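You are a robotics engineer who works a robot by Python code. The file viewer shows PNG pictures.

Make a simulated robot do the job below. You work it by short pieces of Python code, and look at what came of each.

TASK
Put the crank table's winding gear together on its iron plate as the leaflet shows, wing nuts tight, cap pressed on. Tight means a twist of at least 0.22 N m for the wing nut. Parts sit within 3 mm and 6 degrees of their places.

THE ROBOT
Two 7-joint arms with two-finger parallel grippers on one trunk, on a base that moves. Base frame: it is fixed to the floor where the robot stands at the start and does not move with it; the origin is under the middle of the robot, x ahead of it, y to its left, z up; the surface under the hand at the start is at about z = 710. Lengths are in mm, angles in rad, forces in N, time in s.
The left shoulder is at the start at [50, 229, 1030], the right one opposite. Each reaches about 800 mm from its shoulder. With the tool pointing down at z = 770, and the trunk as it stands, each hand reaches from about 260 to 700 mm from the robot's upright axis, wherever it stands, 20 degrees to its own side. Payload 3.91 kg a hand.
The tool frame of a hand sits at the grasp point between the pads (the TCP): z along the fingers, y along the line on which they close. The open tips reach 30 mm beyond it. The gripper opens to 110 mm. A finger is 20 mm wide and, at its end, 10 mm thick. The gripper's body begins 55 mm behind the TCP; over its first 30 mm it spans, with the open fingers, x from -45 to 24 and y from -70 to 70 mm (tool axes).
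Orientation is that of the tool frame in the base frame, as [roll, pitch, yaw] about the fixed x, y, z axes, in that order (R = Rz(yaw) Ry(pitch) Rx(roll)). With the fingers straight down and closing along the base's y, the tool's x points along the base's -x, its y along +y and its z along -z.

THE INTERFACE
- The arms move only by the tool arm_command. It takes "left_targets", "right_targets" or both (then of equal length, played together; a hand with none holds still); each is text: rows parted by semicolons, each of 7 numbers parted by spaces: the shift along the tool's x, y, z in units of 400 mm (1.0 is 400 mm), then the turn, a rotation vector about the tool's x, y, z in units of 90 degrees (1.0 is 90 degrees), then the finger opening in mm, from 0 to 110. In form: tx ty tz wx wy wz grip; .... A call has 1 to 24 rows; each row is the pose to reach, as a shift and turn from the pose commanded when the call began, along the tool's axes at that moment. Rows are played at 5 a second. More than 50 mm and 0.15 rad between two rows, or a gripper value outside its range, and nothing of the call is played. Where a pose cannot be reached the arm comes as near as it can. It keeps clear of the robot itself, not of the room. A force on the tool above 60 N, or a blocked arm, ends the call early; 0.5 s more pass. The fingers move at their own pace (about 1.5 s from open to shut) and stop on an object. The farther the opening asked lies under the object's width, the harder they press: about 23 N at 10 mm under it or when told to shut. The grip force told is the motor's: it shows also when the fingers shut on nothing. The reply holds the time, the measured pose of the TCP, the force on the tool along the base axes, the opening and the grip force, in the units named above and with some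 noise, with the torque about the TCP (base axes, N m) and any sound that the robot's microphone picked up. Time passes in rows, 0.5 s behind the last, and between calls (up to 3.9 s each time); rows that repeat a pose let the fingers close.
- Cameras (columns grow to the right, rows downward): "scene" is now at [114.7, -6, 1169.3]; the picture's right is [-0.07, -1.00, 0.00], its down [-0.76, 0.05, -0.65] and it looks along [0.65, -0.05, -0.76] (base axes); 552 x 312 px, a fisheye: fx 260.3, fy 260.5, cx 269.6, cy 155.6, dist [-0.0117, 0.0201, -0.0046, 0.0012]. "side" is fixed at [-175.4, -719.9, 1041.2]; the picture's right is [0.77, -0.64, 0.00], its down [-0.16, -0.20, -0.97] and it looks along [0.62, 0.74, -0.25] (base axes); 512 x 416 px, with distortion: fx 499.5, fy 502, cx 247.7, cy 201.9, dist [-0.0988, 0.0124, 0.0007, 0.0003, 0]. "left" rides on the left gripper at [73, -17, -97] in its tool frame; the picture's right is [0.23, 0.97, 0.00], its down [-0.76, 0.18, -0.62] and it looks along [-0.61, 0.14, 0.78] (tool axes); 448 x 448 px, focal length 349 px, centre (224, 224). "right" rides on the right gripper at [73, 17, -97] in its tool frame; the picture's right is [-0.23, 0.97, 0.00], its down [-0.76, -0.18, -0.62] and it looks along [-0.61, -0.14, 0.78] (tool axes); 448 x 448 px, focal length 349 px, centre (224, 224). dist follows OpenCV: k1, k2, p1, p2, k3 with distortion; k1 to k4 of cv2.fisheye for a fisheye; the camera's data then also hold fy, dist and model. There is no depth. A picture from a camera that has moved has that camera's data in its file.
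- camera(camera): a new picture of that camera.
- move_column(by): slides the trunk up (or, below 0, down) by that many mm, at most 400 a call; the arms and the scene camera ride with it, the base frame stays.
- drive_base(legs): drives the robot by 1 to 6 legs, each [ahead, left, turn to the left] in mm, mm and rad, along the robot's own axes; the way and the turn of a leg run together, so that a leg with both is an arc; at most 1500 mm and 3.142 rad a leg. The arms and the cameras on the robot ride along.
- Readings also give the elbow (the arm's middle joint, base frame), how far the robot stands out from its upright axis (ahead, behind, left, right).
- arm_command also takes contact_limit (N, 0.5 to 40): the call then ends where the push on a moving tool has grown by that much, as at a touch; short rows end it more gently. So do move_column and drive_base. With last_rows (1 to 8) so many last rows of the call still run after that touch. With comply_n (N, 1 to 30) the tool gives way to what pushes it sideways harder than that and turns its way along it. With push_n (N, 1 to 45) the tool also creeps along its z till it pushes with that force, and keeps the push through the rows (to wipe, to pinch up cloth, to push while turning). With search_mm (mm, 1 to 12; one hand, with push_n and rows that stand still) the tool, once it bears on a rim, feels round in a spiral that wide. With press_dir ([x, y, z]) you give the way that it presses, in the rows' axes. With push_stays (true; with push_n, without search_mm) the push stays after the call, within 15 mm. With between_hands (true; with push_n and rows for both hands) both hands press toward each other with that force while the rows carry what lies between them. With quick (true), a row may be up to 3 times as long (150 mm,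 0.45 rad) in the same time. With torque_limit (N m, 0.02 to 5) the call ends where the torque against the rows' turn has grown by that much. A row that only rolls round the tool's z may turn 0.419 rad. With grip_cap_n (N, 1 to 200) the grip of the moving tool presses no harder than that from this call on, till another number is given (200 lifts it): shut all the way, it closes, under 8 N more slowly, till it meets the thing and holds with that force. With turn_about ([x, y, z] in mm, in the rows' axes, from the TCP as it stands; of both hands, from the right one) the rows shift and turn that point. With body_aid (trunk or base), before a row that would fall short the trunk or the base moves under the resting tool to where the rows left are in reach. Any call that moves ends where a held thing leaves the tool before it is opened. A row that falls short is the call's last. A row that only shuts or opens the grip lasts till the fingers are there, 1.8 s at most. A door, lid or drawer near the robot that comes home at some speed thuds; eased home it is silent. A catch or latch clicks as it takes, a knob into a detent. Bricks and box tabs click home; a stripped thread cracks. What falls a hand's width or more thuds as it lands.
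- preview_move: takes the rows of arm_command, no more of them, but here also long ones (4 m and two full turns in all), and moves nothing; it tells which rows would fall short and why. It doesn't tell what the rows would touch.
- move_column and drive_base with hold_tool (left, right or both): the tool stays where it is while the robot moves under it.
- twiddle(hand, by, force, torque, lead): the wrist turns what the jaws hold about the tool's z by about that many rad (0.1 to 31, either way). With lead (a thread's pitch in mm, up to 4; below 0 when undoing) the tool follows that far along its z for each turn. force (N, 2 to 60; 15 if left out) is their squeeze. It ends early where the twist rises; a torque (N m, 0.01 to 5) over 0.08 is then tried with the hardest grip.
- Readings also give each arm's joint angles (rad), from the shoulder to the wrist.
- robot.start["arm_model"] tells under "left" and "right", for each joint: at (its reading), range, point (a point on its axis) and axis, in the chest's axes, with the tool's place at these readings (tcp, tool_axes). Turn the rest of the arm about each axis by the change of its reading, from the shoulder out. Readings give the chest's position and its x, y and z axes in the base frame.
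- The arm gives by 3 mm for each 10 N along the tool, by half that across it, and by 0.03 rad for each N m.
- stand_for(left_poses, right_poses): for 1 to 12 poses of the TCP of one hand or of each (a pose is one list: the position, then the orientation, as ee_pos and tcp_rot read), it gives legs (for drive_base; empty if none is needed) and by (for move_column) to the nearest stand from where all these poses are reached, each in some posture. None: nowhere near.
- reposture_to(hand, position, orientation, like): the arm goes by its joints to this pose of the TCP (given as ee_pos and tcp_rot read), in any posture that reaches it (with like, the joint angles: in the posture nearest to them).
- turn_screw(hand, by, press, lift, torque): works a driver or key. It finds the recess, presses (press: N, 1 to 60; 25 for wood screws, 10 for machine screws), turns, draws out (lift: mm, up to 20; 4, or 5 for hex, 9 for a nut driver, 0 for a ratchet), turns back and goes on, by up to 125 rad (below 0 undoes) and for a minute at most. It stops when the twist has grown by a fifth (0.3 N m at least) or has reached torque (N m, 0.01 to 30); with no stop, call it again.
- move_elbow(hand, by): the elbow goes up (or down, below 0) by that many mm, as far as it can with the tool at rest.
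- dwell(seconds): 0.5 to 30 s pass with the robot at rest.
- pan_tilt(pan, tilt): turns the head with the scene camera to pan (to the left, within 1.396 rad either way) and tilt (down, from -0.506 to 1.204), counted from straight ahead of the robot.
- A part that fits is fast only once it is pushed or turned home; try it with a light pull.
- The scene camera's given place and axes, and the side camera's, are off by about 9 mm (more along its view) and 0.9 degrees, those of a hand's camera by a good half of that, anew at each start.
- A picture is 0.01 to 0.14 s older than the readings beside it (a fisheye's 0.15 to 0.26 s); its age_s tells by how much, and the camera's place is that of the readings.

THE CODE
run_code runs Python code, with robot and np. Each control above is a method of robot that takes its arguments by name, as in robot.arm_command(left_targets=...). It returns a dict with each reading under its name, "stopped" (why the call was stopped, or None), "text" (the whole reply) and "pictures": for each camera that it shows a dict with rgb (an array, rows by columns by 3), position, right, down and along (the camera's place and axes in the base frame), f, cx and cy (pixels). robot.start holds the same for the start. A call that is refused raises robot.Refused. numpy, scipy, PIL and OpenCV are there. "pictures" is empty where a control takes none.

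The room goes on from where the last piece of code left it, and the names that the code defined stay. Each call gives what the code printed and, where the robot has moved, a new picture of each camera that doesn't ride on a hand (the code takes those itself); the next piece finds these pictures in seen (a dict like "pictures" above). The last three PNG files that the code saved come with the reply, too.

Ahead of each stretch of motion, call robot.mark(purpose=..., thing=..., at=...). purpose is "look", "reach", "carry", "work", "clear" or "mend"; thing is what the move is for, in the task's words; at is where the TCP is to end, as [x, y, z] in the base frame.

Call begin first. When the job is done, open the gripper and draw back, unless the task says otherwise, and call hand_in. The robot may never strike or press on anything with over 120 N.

Request:
begin()

```text
The code runs in /workdir/runs/start0.
clock: 0.0
left_ee_pos: [417.2, -1.9, 1080.0]
left_tcp_rot: [3.14, -0.001, -3.142]
left_force: [-0.6, 0.7, -0.1]
left_moment: [0.02, 0.01, -0.02]
left_opening: 109.9
left_grasp_force: 0.1
left_joint angles: [1.925, 0.159, -1.251, 1.386, -1.267, 1.986, -1.794]
left_elbow: [337.9, 260.0, 1143.2]
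right_ee_pos: [346.8, -371.6, 1008.5]
right_tcp_rot: [-3.142, 0.0, -3.141]
right_force: [0.6, -0.1, -0.2]
right_moment: [-0.06, -0.01, 0.0]
right_opening: 110.2
right_grasp_force: 0.1
right_joint angles: [-0.047, 2.051, 0.321, 1.972, 2.114, -1.607, 0.501]
right_elbow: [78.3, -503.5, 1176.2]
trunk travel left (down, up): [-250.0, 253.0]
robot x, y, heading: [2.4, 4.5, 0.002]
stands out: [461.0, 295.0, 326.0, 574.0]
chest position: [-0.0, -0.7, 1031.0]
chest axes: [[1.0, 0.0, 0.0], [0.0, 1.0, 0.0], [0.0, 0.0, 1.0]]
head pan, tilt: [-0.072, 0.866]
at 0 s; pictures: scene, side
```

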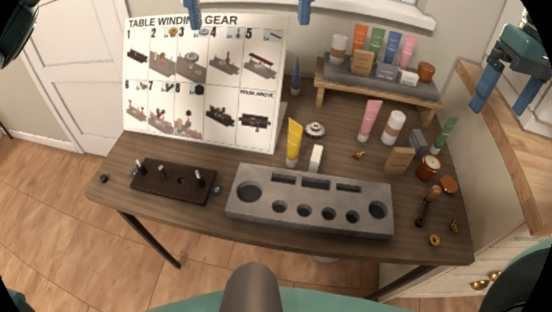

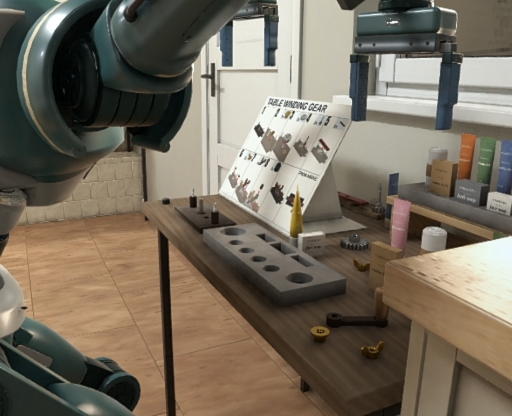

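```python
from PIL import Image
import cv2, json
print(robot.start.keys())
def save(p,name,s=2,box=None):
    im=Image.fromarray(p['rgb'] if isinstance(p,dict) else p)
    if box: im=im.crop(box)
    im=im.resize((int(im.width*s),int(im.height*s)),Image.LANCZOS); im.save(name)
P={}
for c in ['scene','left','right','side']:
    r=robot.camera(camera=c); P[c]=r['pictures'][c]
    print(c,{k:v for k,v in P[c].items() if k!='rgb'})
save(P['scene'],'a.png',3); save(P['left'],'b.png',2); save(P['right'],'c.png',2)
print(robot.start['arm_model'])
```

```text
dict_keys(['stopped', 'text', 'clock', 'left_ee_pos', 'left_tcp_rot', 'left_force', 'left_moment', 'left_opening', 'left_grasp_force', 'left_joint angles', 'left_elbow', 'right_ee_pos', 'right_tcp_rot', 'right_force', 'right_moment', 'right_opening', 'right_grasp_force', 'right_joint angles', 'right_elbow', 'trunk travel left (down, up)', 'robot x, y, heading', 'stands out', 'chest position', 'chest axes', 'head pan, tilt', 'pictures', 'arm_model'])
scene {'position': array([ 114.7,   -6. , 1169.3]), 'right': array([-0.0707, -0.9975,  0.    ]), 'down': array([-0.7594,  0.0539, -0.6484]), 'along': array([ 0.6467, -0.0459, -0.7613]), 'f': 260.3, 'cx': 269.6, 'cy': 155.6, 'fy': 260.5, 'dist': array([-0.0117,  0.0201, -0.0046,  0.0012]), 'model': 'fisheye', 'age_s': 0.193}
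left {'position': array([ 342.5,  -18.5, 1177. ]), 'right': array([-0.2271,  0.9739, -0.0011]), 'down': array([0.7622, 0.1785, 0.6224]), 'along': array([ 0.6063,  0.1405, -0.7828]), 'f': 348.6, 'cx': 224.0, 'cy': 224.0, 'age_s': 0.051}
right {'position': array([ 274.6, -355.2, 1105.8]), 'right': array([0.2268, 0.9739, 0.0016]), 'down': array([ 0.7621, -0.1786,  0.6223]), 'along': array([ 0.6064, -0.1399, -0.7828]), 'f': 348.6, 'cx': 224.0, 'cy': 224.0, 'age_s': 0.026}
side {'position': array([-175.4, -719.9, 1041.2]), 'right': array([ 0.7675, -0.641 ,  0.    ]), 'down': array([-0.1634, -0.1957, -0.967 ]), 'along': array([ 0.6198,  0.7422, -0.2549]), 'f': 499.5, 'cx': 247.7, 'cy': 201.9, 'fy': 502.0, 'dist': array([-0.0988,  0.0124,  0.0007,  0.0003,  0.    ]), 'model': 'radial', 'age_s': 0.025}
{'left': {'at': [1.92545, 0.15952, -1.25175, 1.38579, -1.26746, 1.98618, -1.79402], 'range': [[-1.15192, 2.96706], [-0.40143, 2.56563], [-2.56563, 2.56563], [0.03491, 2.51327], [-2.86234, 2.86234], [-2.00713, 2.00713], [-3.00197, 3.00197]], 'point': [[50.0, 164.6, 0.0], [50.0, 229.0, 0.0], [136.1, 243.8, 31.9], [337.7, 259.5, 113.2], [375.2, 180.4, 157.4], [416.4, -1.6, 239.8], [416.4, -1.6, 184.8]], 'axis': [[0.0, -1.0, 0.0], [-0.3472, 0.0, 0.9378], [-0.9259, -0.1589, -0.3428], [0.3764, -0.3097, -0.8731], [-0.2023, 0.8923, -0.4037], [0.9753, 0.2211, -0.0001], [0.0, 0.0001, 1.0]], 'slides': [False, False, False, False, False, False, False], 'tcp': [416.4, -1.6, 49.8], 'tool_axes': [[-1.0, 0.0003, 0.0], [0.0003, 1.0, -0.0001], [0.0, -0.0001, -1.0]]}, 'right': {'at': [-0.04712, 2.05076, 0.32166, 1.97152, 2.11429, -1.60762, 0.50073], 'range': [[-1.15192, 2.96706], [-0.40143, 2.56563], [-2.56563, 2.56563], [0.03491, 2.51327], [-2.86234, 2.86234], [-2.00713, 2.00713], [-3.00197, 3.00197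]], 'point': [[50.0, -164.6, 0.0], [50.0, -229.0, 0.0], [52.0, -311.5, 42.9], [76.0, -501.0, 147.7], [168.0, -470.1, 161.6], [346.8, -372.1, 169.1], [346.7, -372.1, 114.1]], 'axis': [[0.0, -1.0, 0.0], [-0.9989, 0.0, 0.0472], [0.0218, -0.887, 0.4613], [-0.2761, 0.4381, 0.8555], [0.8763, 0.4804, 0.0368], [0.4807, -0.8769, -0.0003], [-0.0001, 0.0003, -1.0]], 'slides': [False, False, False, False, False, False, False], 'tcp': [346.7, -372.1, -20.9], 'tool_axes': [[-1.0, -0.0007, 0.0001], [-0.0007, 1.0, 0.0003], [-0.0001, 0.0003, -1.0]]}}
at 0 s; pictures: a.png, b.png, c.png
```

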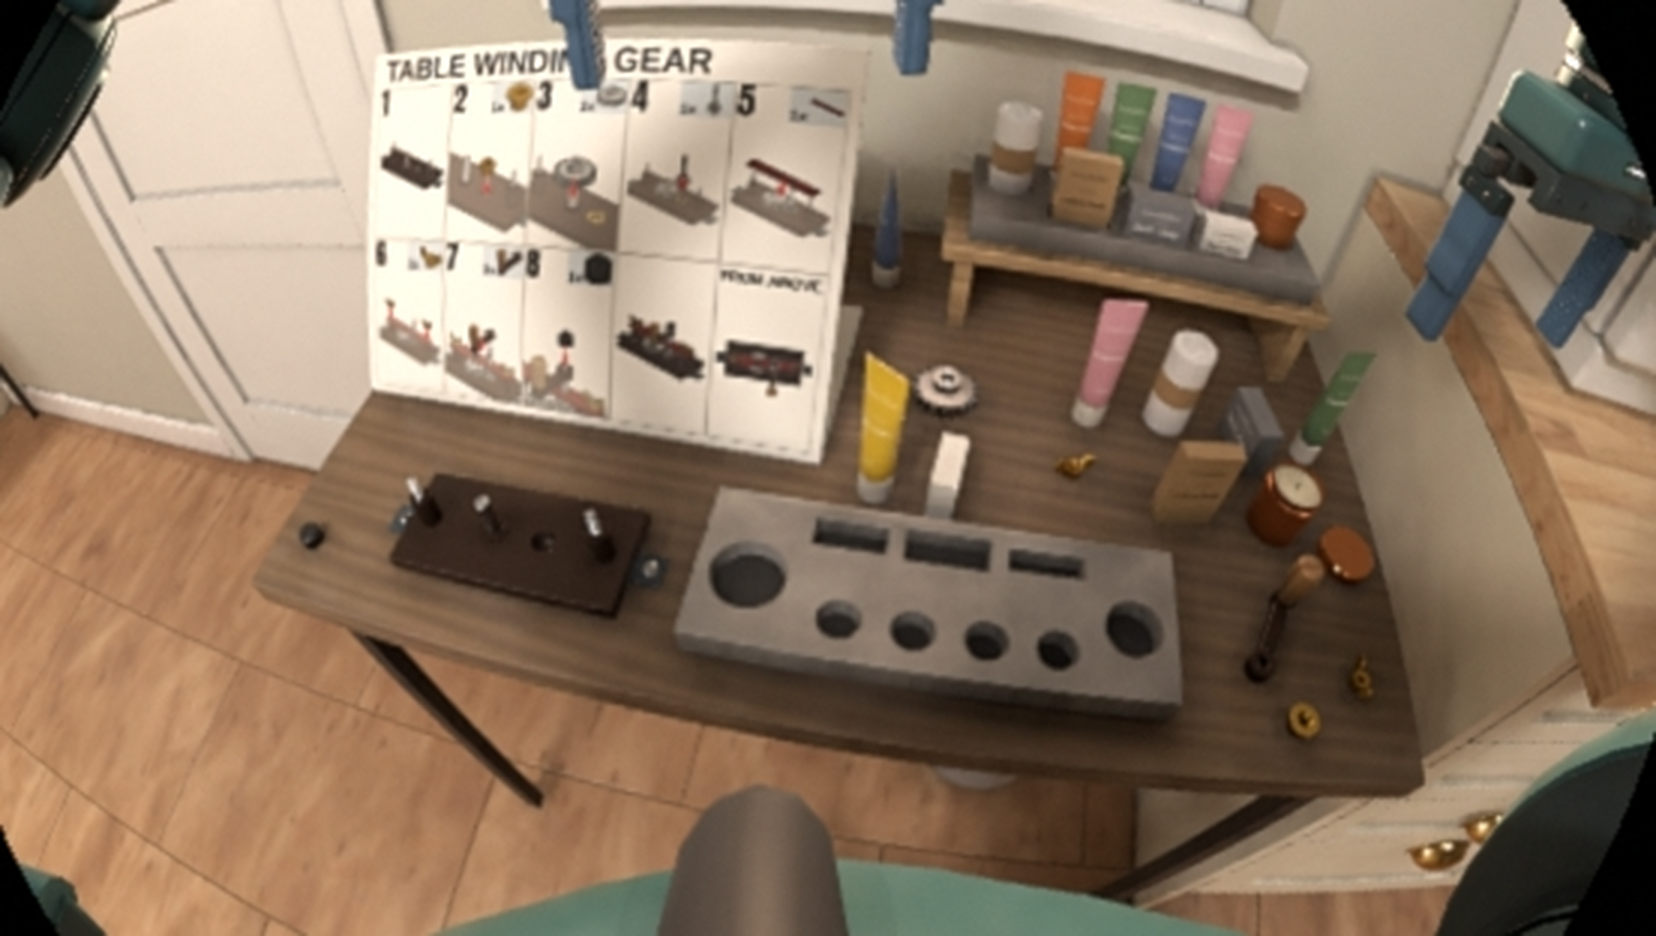

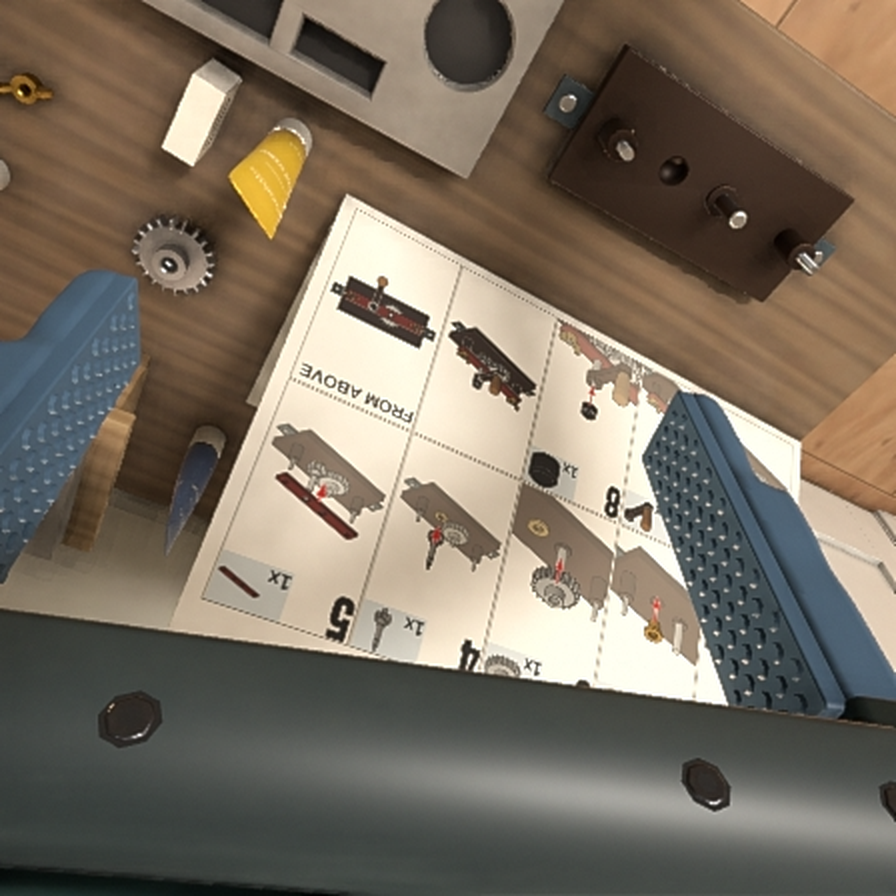

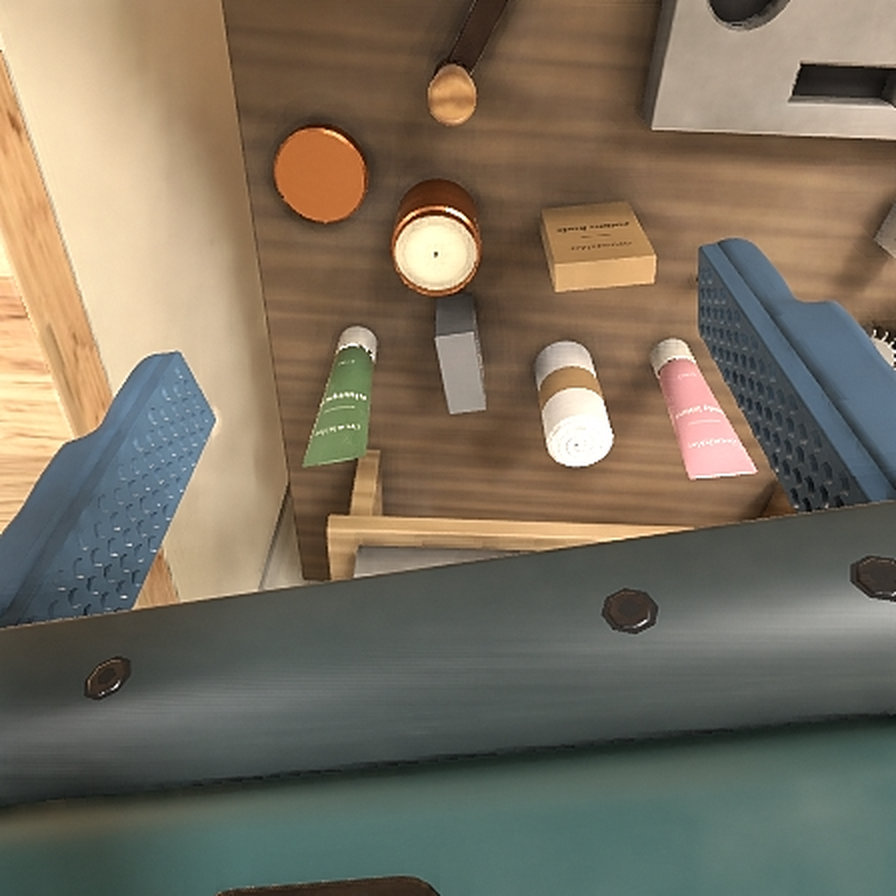

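```python
def avg(c,n=6):
    ps=[robot.camera(camera=c)['pictures'][c] for _ in range(n)]
    p=dict(ps[-1]); p['rgb']=np.mean([q['rgb'].astype(float) for q in ps],0).round().astype(np.uint8)
    return p
for c in ['scene','left','right','side']: P[c]=avg(c)
save(P['side'],'a.png',5,(130,80,450,290))
im=Image.fromarray(P['left']['rgb']).rotate(205,Image.BICUBIC,center=(230,230))
save(np.array(im),'b.png',5,(40,80,390,340))
save(P['scene'],'c.png',8,(115,5,300,160))
print(robot.camera(camera='scene')['clock'])
```

```text
Traceback (most recent call last):
  File "code2", line 11, in <module>
    print(robot.camera(camera='scene')['clock'])
          ~~~~~~~~~~~~~~~~~~~~~~~~~~~~^^^^^^^^^
KeyError: 'clock'
at 0 s; pictures: a.png, b.png, c.png
```

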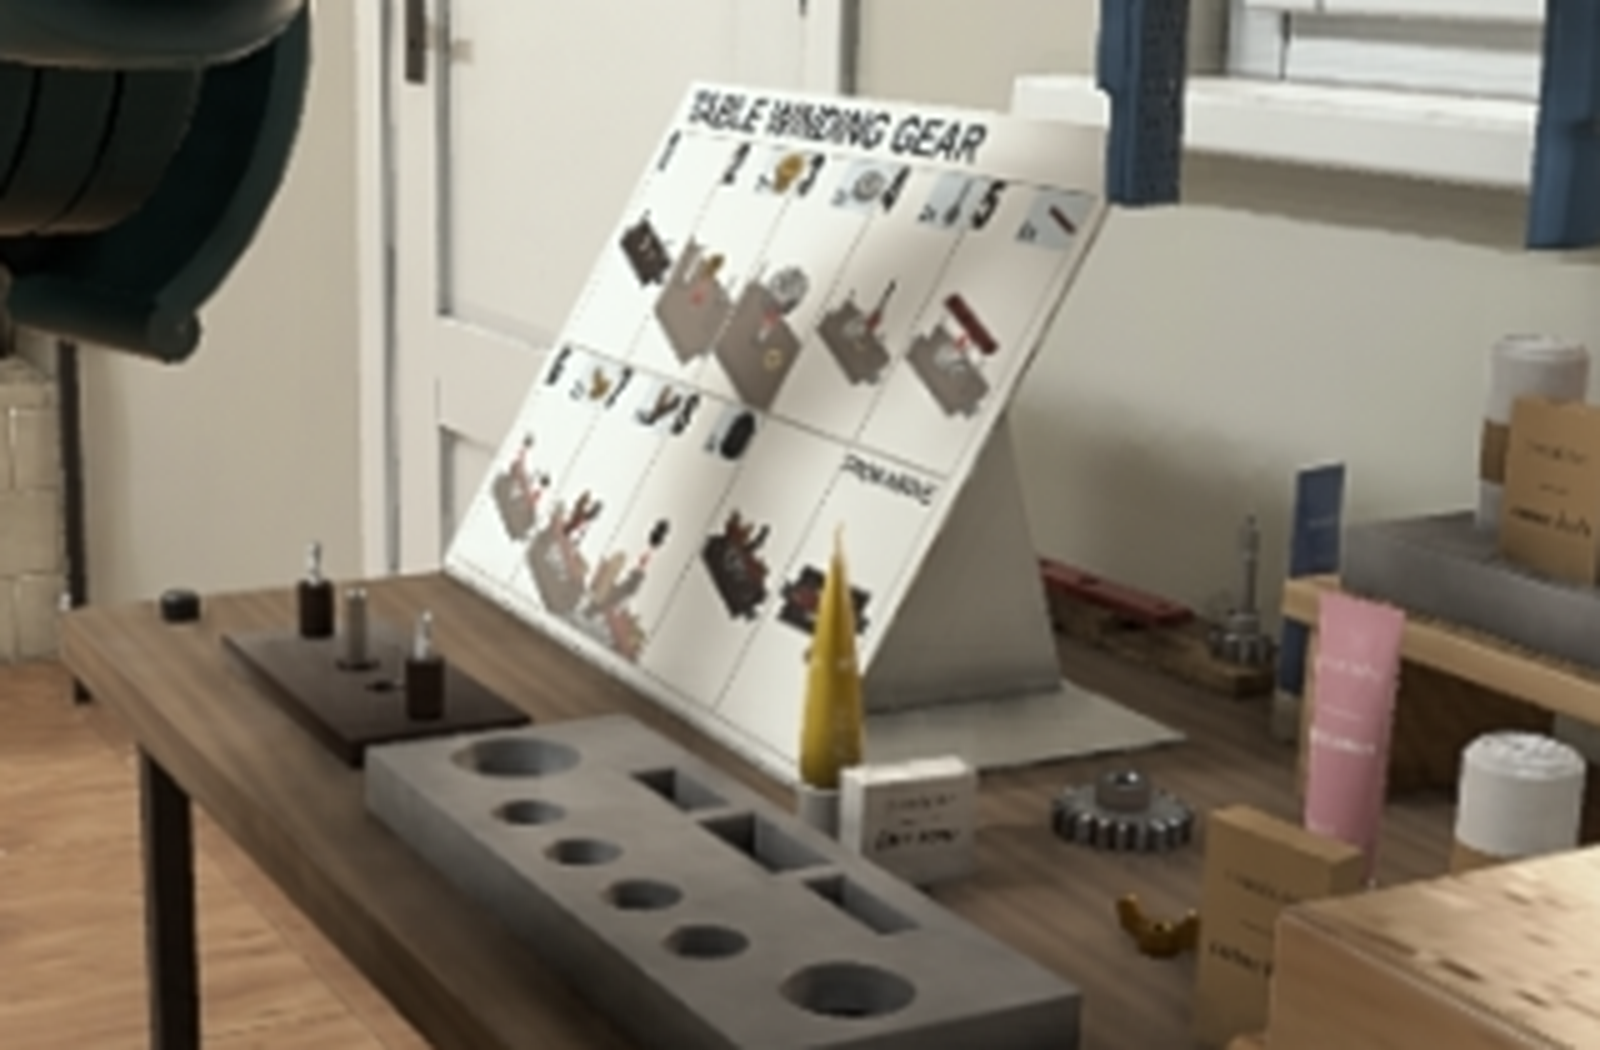

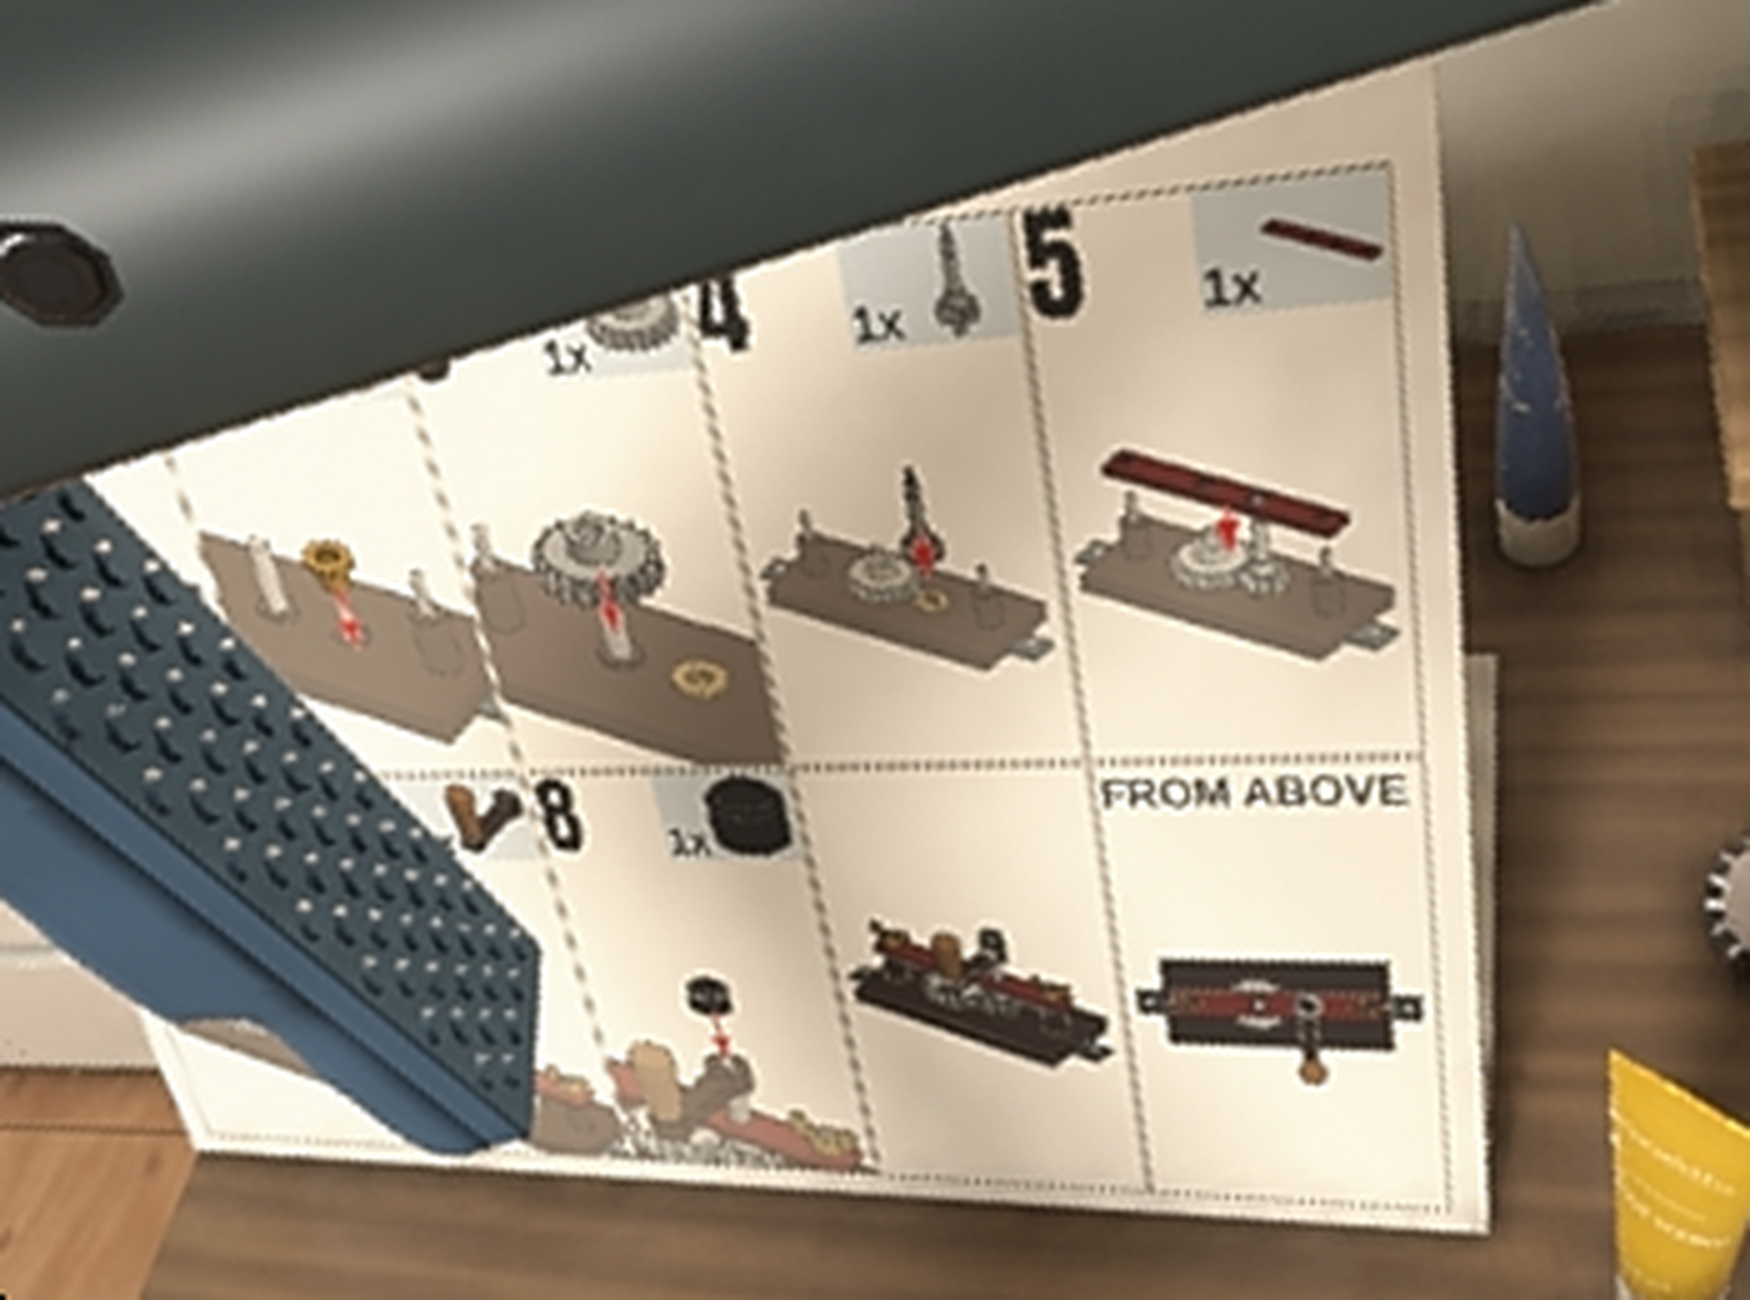

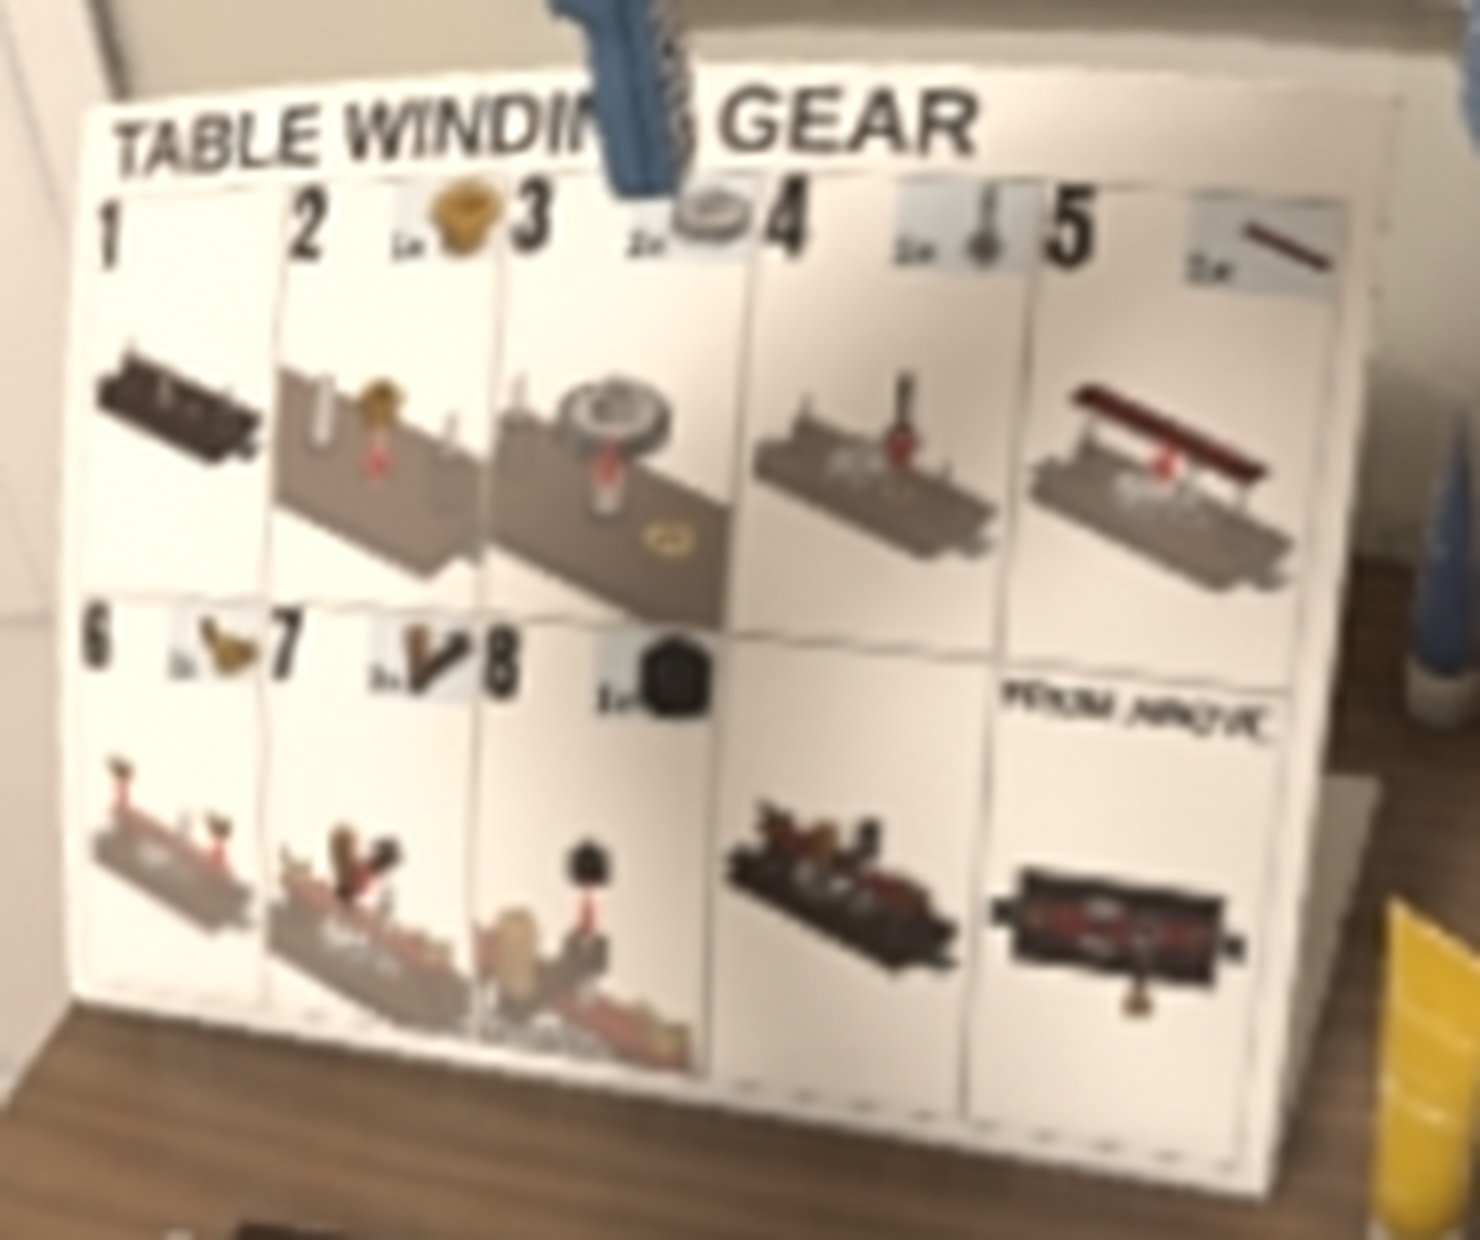

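```python
from scipy.spatial.transform import Rotation as Rot
np.set_printoptions(precision=2,suppress=True,linewidth=160)
def camR(p):
    R=np.array([p['right'],p['down'],p['along']],float).T
    u,s,vt=np.linalg.svd(R); return u@vt
def ray(p,u,v):
    K=np.array([[p['f'],0,p['cx']],[0,p.get('fy',p['f']),p['cy']],[0,0,1]],float)
    pt=np.array([[[u,v]]],float)
    m=p.get('model')
    if m=='fisheye': n=cv2.fisheye.undistortPoints(pt,K,np.array(p['dist'],float))[0,0]
    elif m=='radial': n=cv2.undistortPoints(pt,K,np.array(p['dist'],float))[0,0]
    else: n=np.array([(u-p['cx'])/p['f'],(v-p['cy'])/p['f']])
    d=camR(p)@np.array([n[0],n[1],1.]); return d/np.linalg.norm(d)
def onz(p,u,v,z):
    d=ray(p,u,v); o=np.array(p['position'],float); return o+d*(z-o[2])/d[2]
def proj(p,X):
    X=np.atleast_2d(np.array(X,float)); c=(X-np.array(p['position']))@camR(p)
    K=np.array([[p['f'],0,p['cx']],[0,p.get('fy',p['f']),p['cy']],[0,0,1]],float)
    m=p.get('model')
    if m=='fisheye': return cv2.fisheye.projectPoints(c[None],np.zeros(3),np.zeros(3),K,np.array(p['dist'],float))[0][0].squeeze()
    if m=='radial': return cv2.projectPoints(c,np.zeros(3),np.zeros(3),K,np.array(p['dist'],float))[0][:,0].squeeze()
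    return (np.c_[c[:,0]/c[:,2]*p['f']+p['cx'],c[:,1]/c[:,2]*p['f']+p['cy']]).squeeze()
def tri(obs):
    A=np.zeros((3,3));b=np.zeros(3)
    for p,u,v in obs:
        d=ray(p,u,v);M=np.eye(3)-np.outer(d,d);A+=M;b+=M@np.array(p['position'])
    X=np.linalg.solve(A,b)
    return X,[float(np.round(np.linalg.norm(np.cross(X-p['position'],ray(p,u,v))),1)) for p,u,v in obs]
S,L,Rr,D=P['scene'],P['left'],P['right'],P['side']
def s3(u,v): return (S,(u+.5)/3-.5,(v+.5)/3-.5)
def l2(u,v): return (L,(u+.5)/2-.5,(v+.5)/2-.5)
def r2(u,v): return (Rr,(u+.5)/2-.5,(v+.5)/2-.5)
def d5(u,v): return (D,130+(u+.5)/5-.5,80+(v+.5)/5-.5)
print('gear top',tri([s3(947,377),l2(168,264),d5(1125,778)]))
print('nut1',tri([s3(1075,465),l2(26,88),d5(1160,935)]))
print('stud R top',tri([s3(591,514),l2(627,151),d5(425,613)]))
print('axle top',tri([s3(481,500),l2(738,219),d5(357,592)]))
print('stud L top',tri([s3(412,482),l2(809,266),d5(314,545)]))
print('hole',tri([s3(543,541),l2(674,170),d5(383,686)]))
print('leaf BR',tri([s3(820,462),l2(348,195)]))
print('leaf BL',tri([s3(372,389),l2(800,440),d5(443,570)]))
print('leaf TL',tri([s3(376,55),d5(695,82)]))
print('leaf TR',tri([s3(868,50),d5(1150,125)]))
print('leaf foot',tri([s3(862,308),l2(247,402),d5(1185,738)]))
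print('yellow top',tri([s3(888,366),l2(252,207),d5(840,525)]))
print('cap',tri([s3(312,532),d5(180,597)]))
print('bush',tri([s3(1304,718),(D,319.5,330)]))
print('nut2',tri([s3(1361,678),(D,372,351)]))
print('crank hub',tri([s3(1261,664),(D,333,316)]))
print('crank knob',tri([s3(1308,568),r2(452,100),(D,381,289)]))
print('blue top',tri([s3(894,168),l2(167,555),d5(1320,468)]))
for z in (710,730): print('shaft base',onz(*d5(1245,690),z),'bar',onz(*d5(1190,615),z+20),onz(*d5(1045,570),z+20))
for n,a in dict(tFL=s3(255,580),tFR=s3(1422,768),tBR=r2(304,580),tR=r2(222,0),BL=s3(372,392)).items(): print(n,onz(*a,710))
save(D,'a.png',8,(290,170,420,260)); save(D,'b.png',8,(290,270,420,370));save(S,'c.png',10,(390,160,490,260))
```

```text
gear top (array([ 570.92, -153.22,  736.41]), [2.1, 4.3, 3.6])
nut1 (array([ 483.32, -240.11,  721.28]), [1.3, 3.7, 4.3])
stud R top (array([427.1 , 110.41, 769.27]), [6.4, 7.1, 1.5])
axle top (array([451.74, 196.87, 757.56]), [7.5, 8.4, 1.4])
stud L top (array([465.46, 251.88, 766.62]), [8.9, 10.4, 2.3])
hole (array([439.59, 158.27, 723.88]), [6.5, 8.4, 2.3])
leaf BR (array([509.88, -45.21, 710.47]), [3.2, 3.2])
leaf BL (array([629.03, 367.89, 709.09]), [10.0, 11.4, 2.3])
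leaf TL (array([795.83, 345.99, 975.95]), [5.9, 5.9])
leaf TR (array([652.97, -84.1 , 979.52]), [4.6, 4.6])
leaf foot (array([685.96, -98.13, 717.67]), [4.1, 5.7, 6.1])
yellow top (array([479.91, -83.1 , 835.56]), [1.2, 2.7, 1.8])
cap (array([460.74, 377.88, 718.35]), [2.7, 2.7])
bush (array([ 246.12, -350.68,  730.26]), [2.6, 2.6])
nut2 (array([ 265.16, -418.38,  725.15]), [1.1, 1.1])
crank hub (array([ 292.79, -333.11,  726.85]), [2.1, 2.1])
crank knob (array([ 342.31, -371.87,  766.43]), [3.2, 3.6, 0.9])
blue top (array([ 736.47, -124.93,  837.85]), [3.9, 6.2, 9.9])
shaft base [773.19 -61.79 710.  ] bar [802.12  -6.73 730.  ] [818.25  98.85 730.  ]
shaft base [ 715.91 -101.53  730.  ] bar [739.29 -52.56 750.  ] [754.39  46.23 750.  ]
tFL [416.35 430.07 710.  ]
tFR [ 187.04 -458.19  710.  ]
tBR [ 692.62 -578.41  710.  ]
tR [ 288.78 -469.38  710.  ]
BL [629.84 378.65 710.  ]
at 0 s; pictures: a.png, b.png, c.png
```

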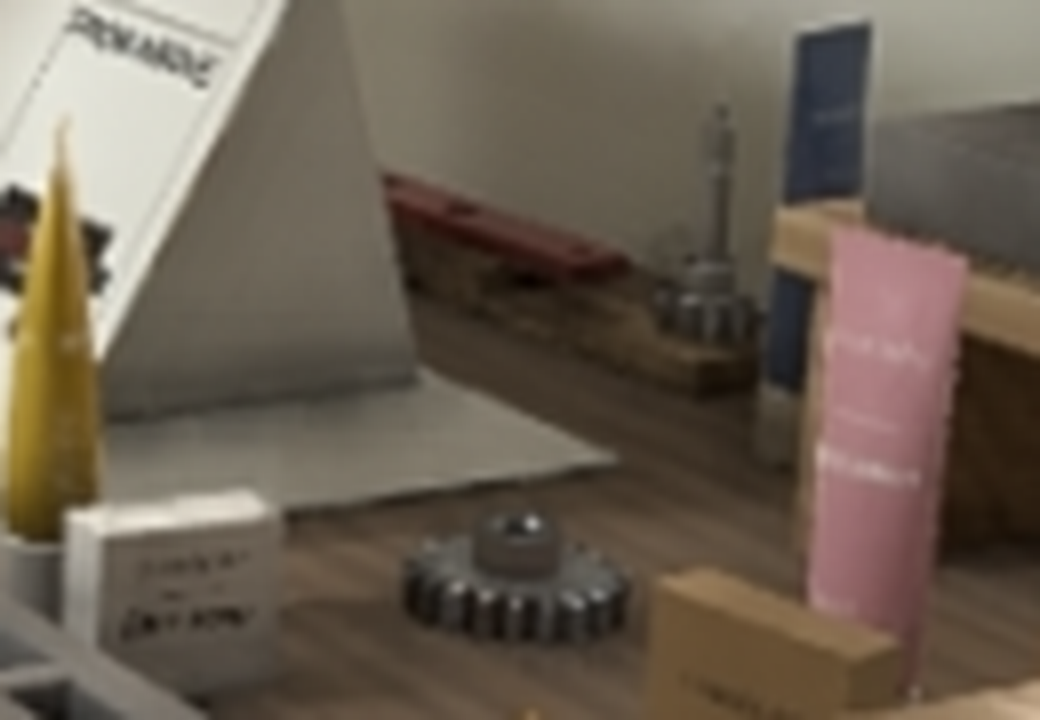

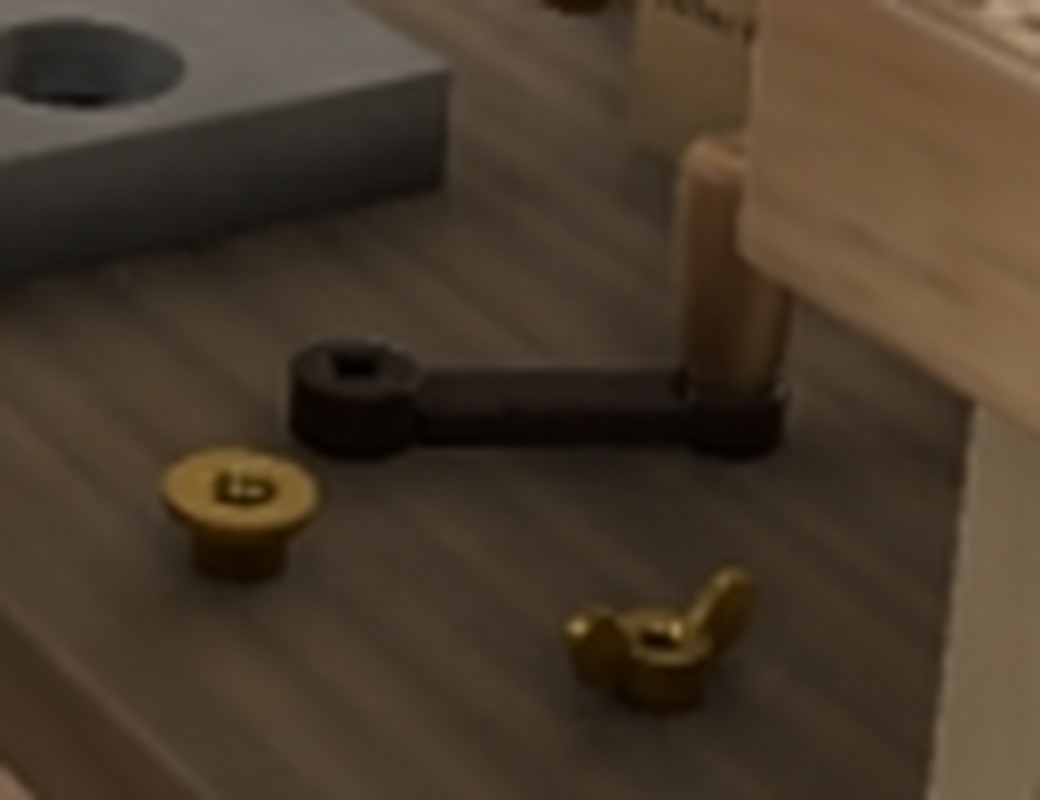

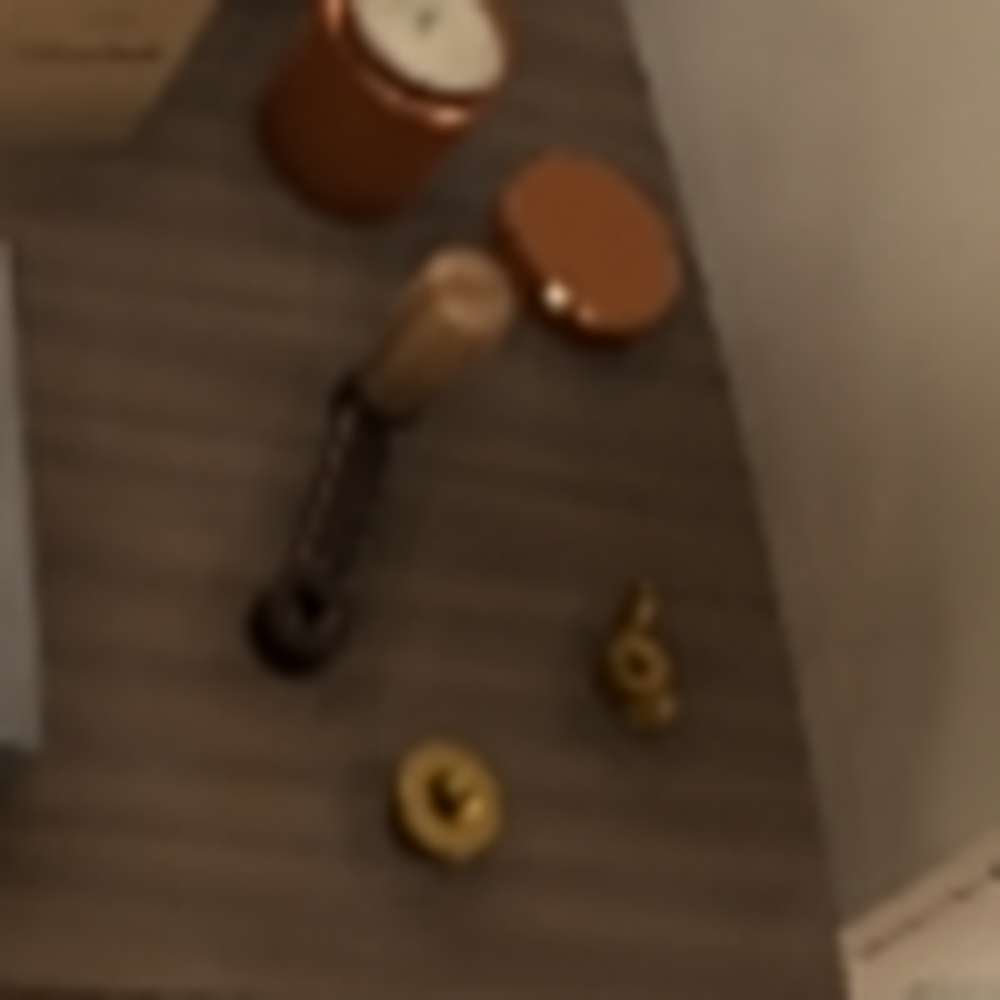

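```python
th=np.radians(-14.5); W=np.array([np.cos(th),np.sin(th),0]); U=np.array([-np.sin(th),np.cos(th),0]); Z=np.array([0,0,1.])
def wu(X): X=np.array(X,float); return np.array([X@W,X@U,X[2]])
def xy(w,u,z): return w*W+u*U+z*Z
print(robot.camera(camera='right').keys())
for i in range(4):
    p=robot.camera(camera='right')['pictures']['right']; print(p['position'],np.round(p['right']*1000,1),np.round(p['along']*1000,1))
def Rdown(yaw,tilt=0,roll=0):
    # yaw: heading of tool -x ; tilt about tool y
    return (Rot.from_euler('z',yaw)*Rot.from_euler('y',-tilt)*Rot.from_euler('x',roll)*Rot.from_euler('xyz',[np.pi,0,np.pi])).as_matrix()
def rpy(R): return Rot.from_matrix(R).as_euler('xyz')
def pose(p,R): return [float(x) for x in list(p)+list(rpy(R))]
print(Rdown(0))
for name,p,R in [('bush',[246,-351,750],Rdown(th)),('hole',[440,158,755],Rdown(0.5)),('axle',[452,197,770],Rdown(0.5)),('gear',[571,-153,755],Rdown(0)),('shaft',[773,-62,810],Rdown(0)),('bar',[810,70,760],Rdown(th+np.pi/2)),('bar',[810,70,760],Rdown(th-np.pi/2))]:
    for h in ('left','right'):
        try:
            r=robot.stand_for(**{h+'_poses':[pose(p,R)]}); print(name,h,r['text'][:300])
        except Exception as e: print(name,h,e)
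for z in (100,200,300): print('wheel',onz(D,125,390,z))
save(D,'a.png',3)
```

```text
dict_keys(['stopped', 'text', 'taken', 'pictures'])
[ 274.6 -355.2 1105.8] [226.8 973.9   1.6] [ 606.4 -139.9 -782.8]
[ 274.6 -355.2 1105.8] [226.8 973.9   1.6] [ 606.4 -139.9 -782.8]
[ 274.6 -355.2 1105.8] [226.8 973.9   1.6] [ 606.4 -139.9 -782.8]
[ 274.6 -355.2 1105.8] [226.8 973.9   1.6] [ 606.4 -139.9 -782.8]
[[-1.  0.  0.]
 [ 0.  1.  0.]
 [ 0.  0. -1.]]
bush left legs: [[0.0, -150.0, 0.0]]
by: 0.0
bush right legs: []
by: 0.0
hole left legs: []
by: 0.0
hole right legs: [[75.0, 75.0, 0.0]]
by: 0.0
axle left legs: []
by: 0.0
axle right legs: [[75.0, 75.0, 0.0]]
by: 0.0
gear left legs: [[75.0, -75.0, 0.0], [0.0, 0.0, -0.262]]
by: 0.0
gear right legs: [[75.0, 0.0, 0.0]]
by: 0.0
shaft left legs: [[75.0, 0.0, 0.0], [0.0, 0.0, -1.047]]
by: -100.0
shaft right legs: [[150.0, 225.0, 0.0], [0.0, 0.0, 0.524]]
by: -100.0
bar left legs: [[75.0, 0.0, 0.0], [0.0, 0.0, -1.047]]
by: -100.0
bar right legs: [[150.0, 225.0, 0.0], [0.0, 0.0, 0.524]]
by: -100.0
bar left legs: [[75.0, 0.0, 0.0], [0.0, 0.0, -1.047]]
by: -100.0
bar right legs: [[150.0, 225.0, 0.0], [0.0, 0.0, 0.524]]
by: -100.0
wheel [374.82 528.37 100.  ]
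wheel [316.36 395.74 200.  ]
wheel [257.9  263.12 300.  ]
at 0 s; pictures: scene, side, a.png
```

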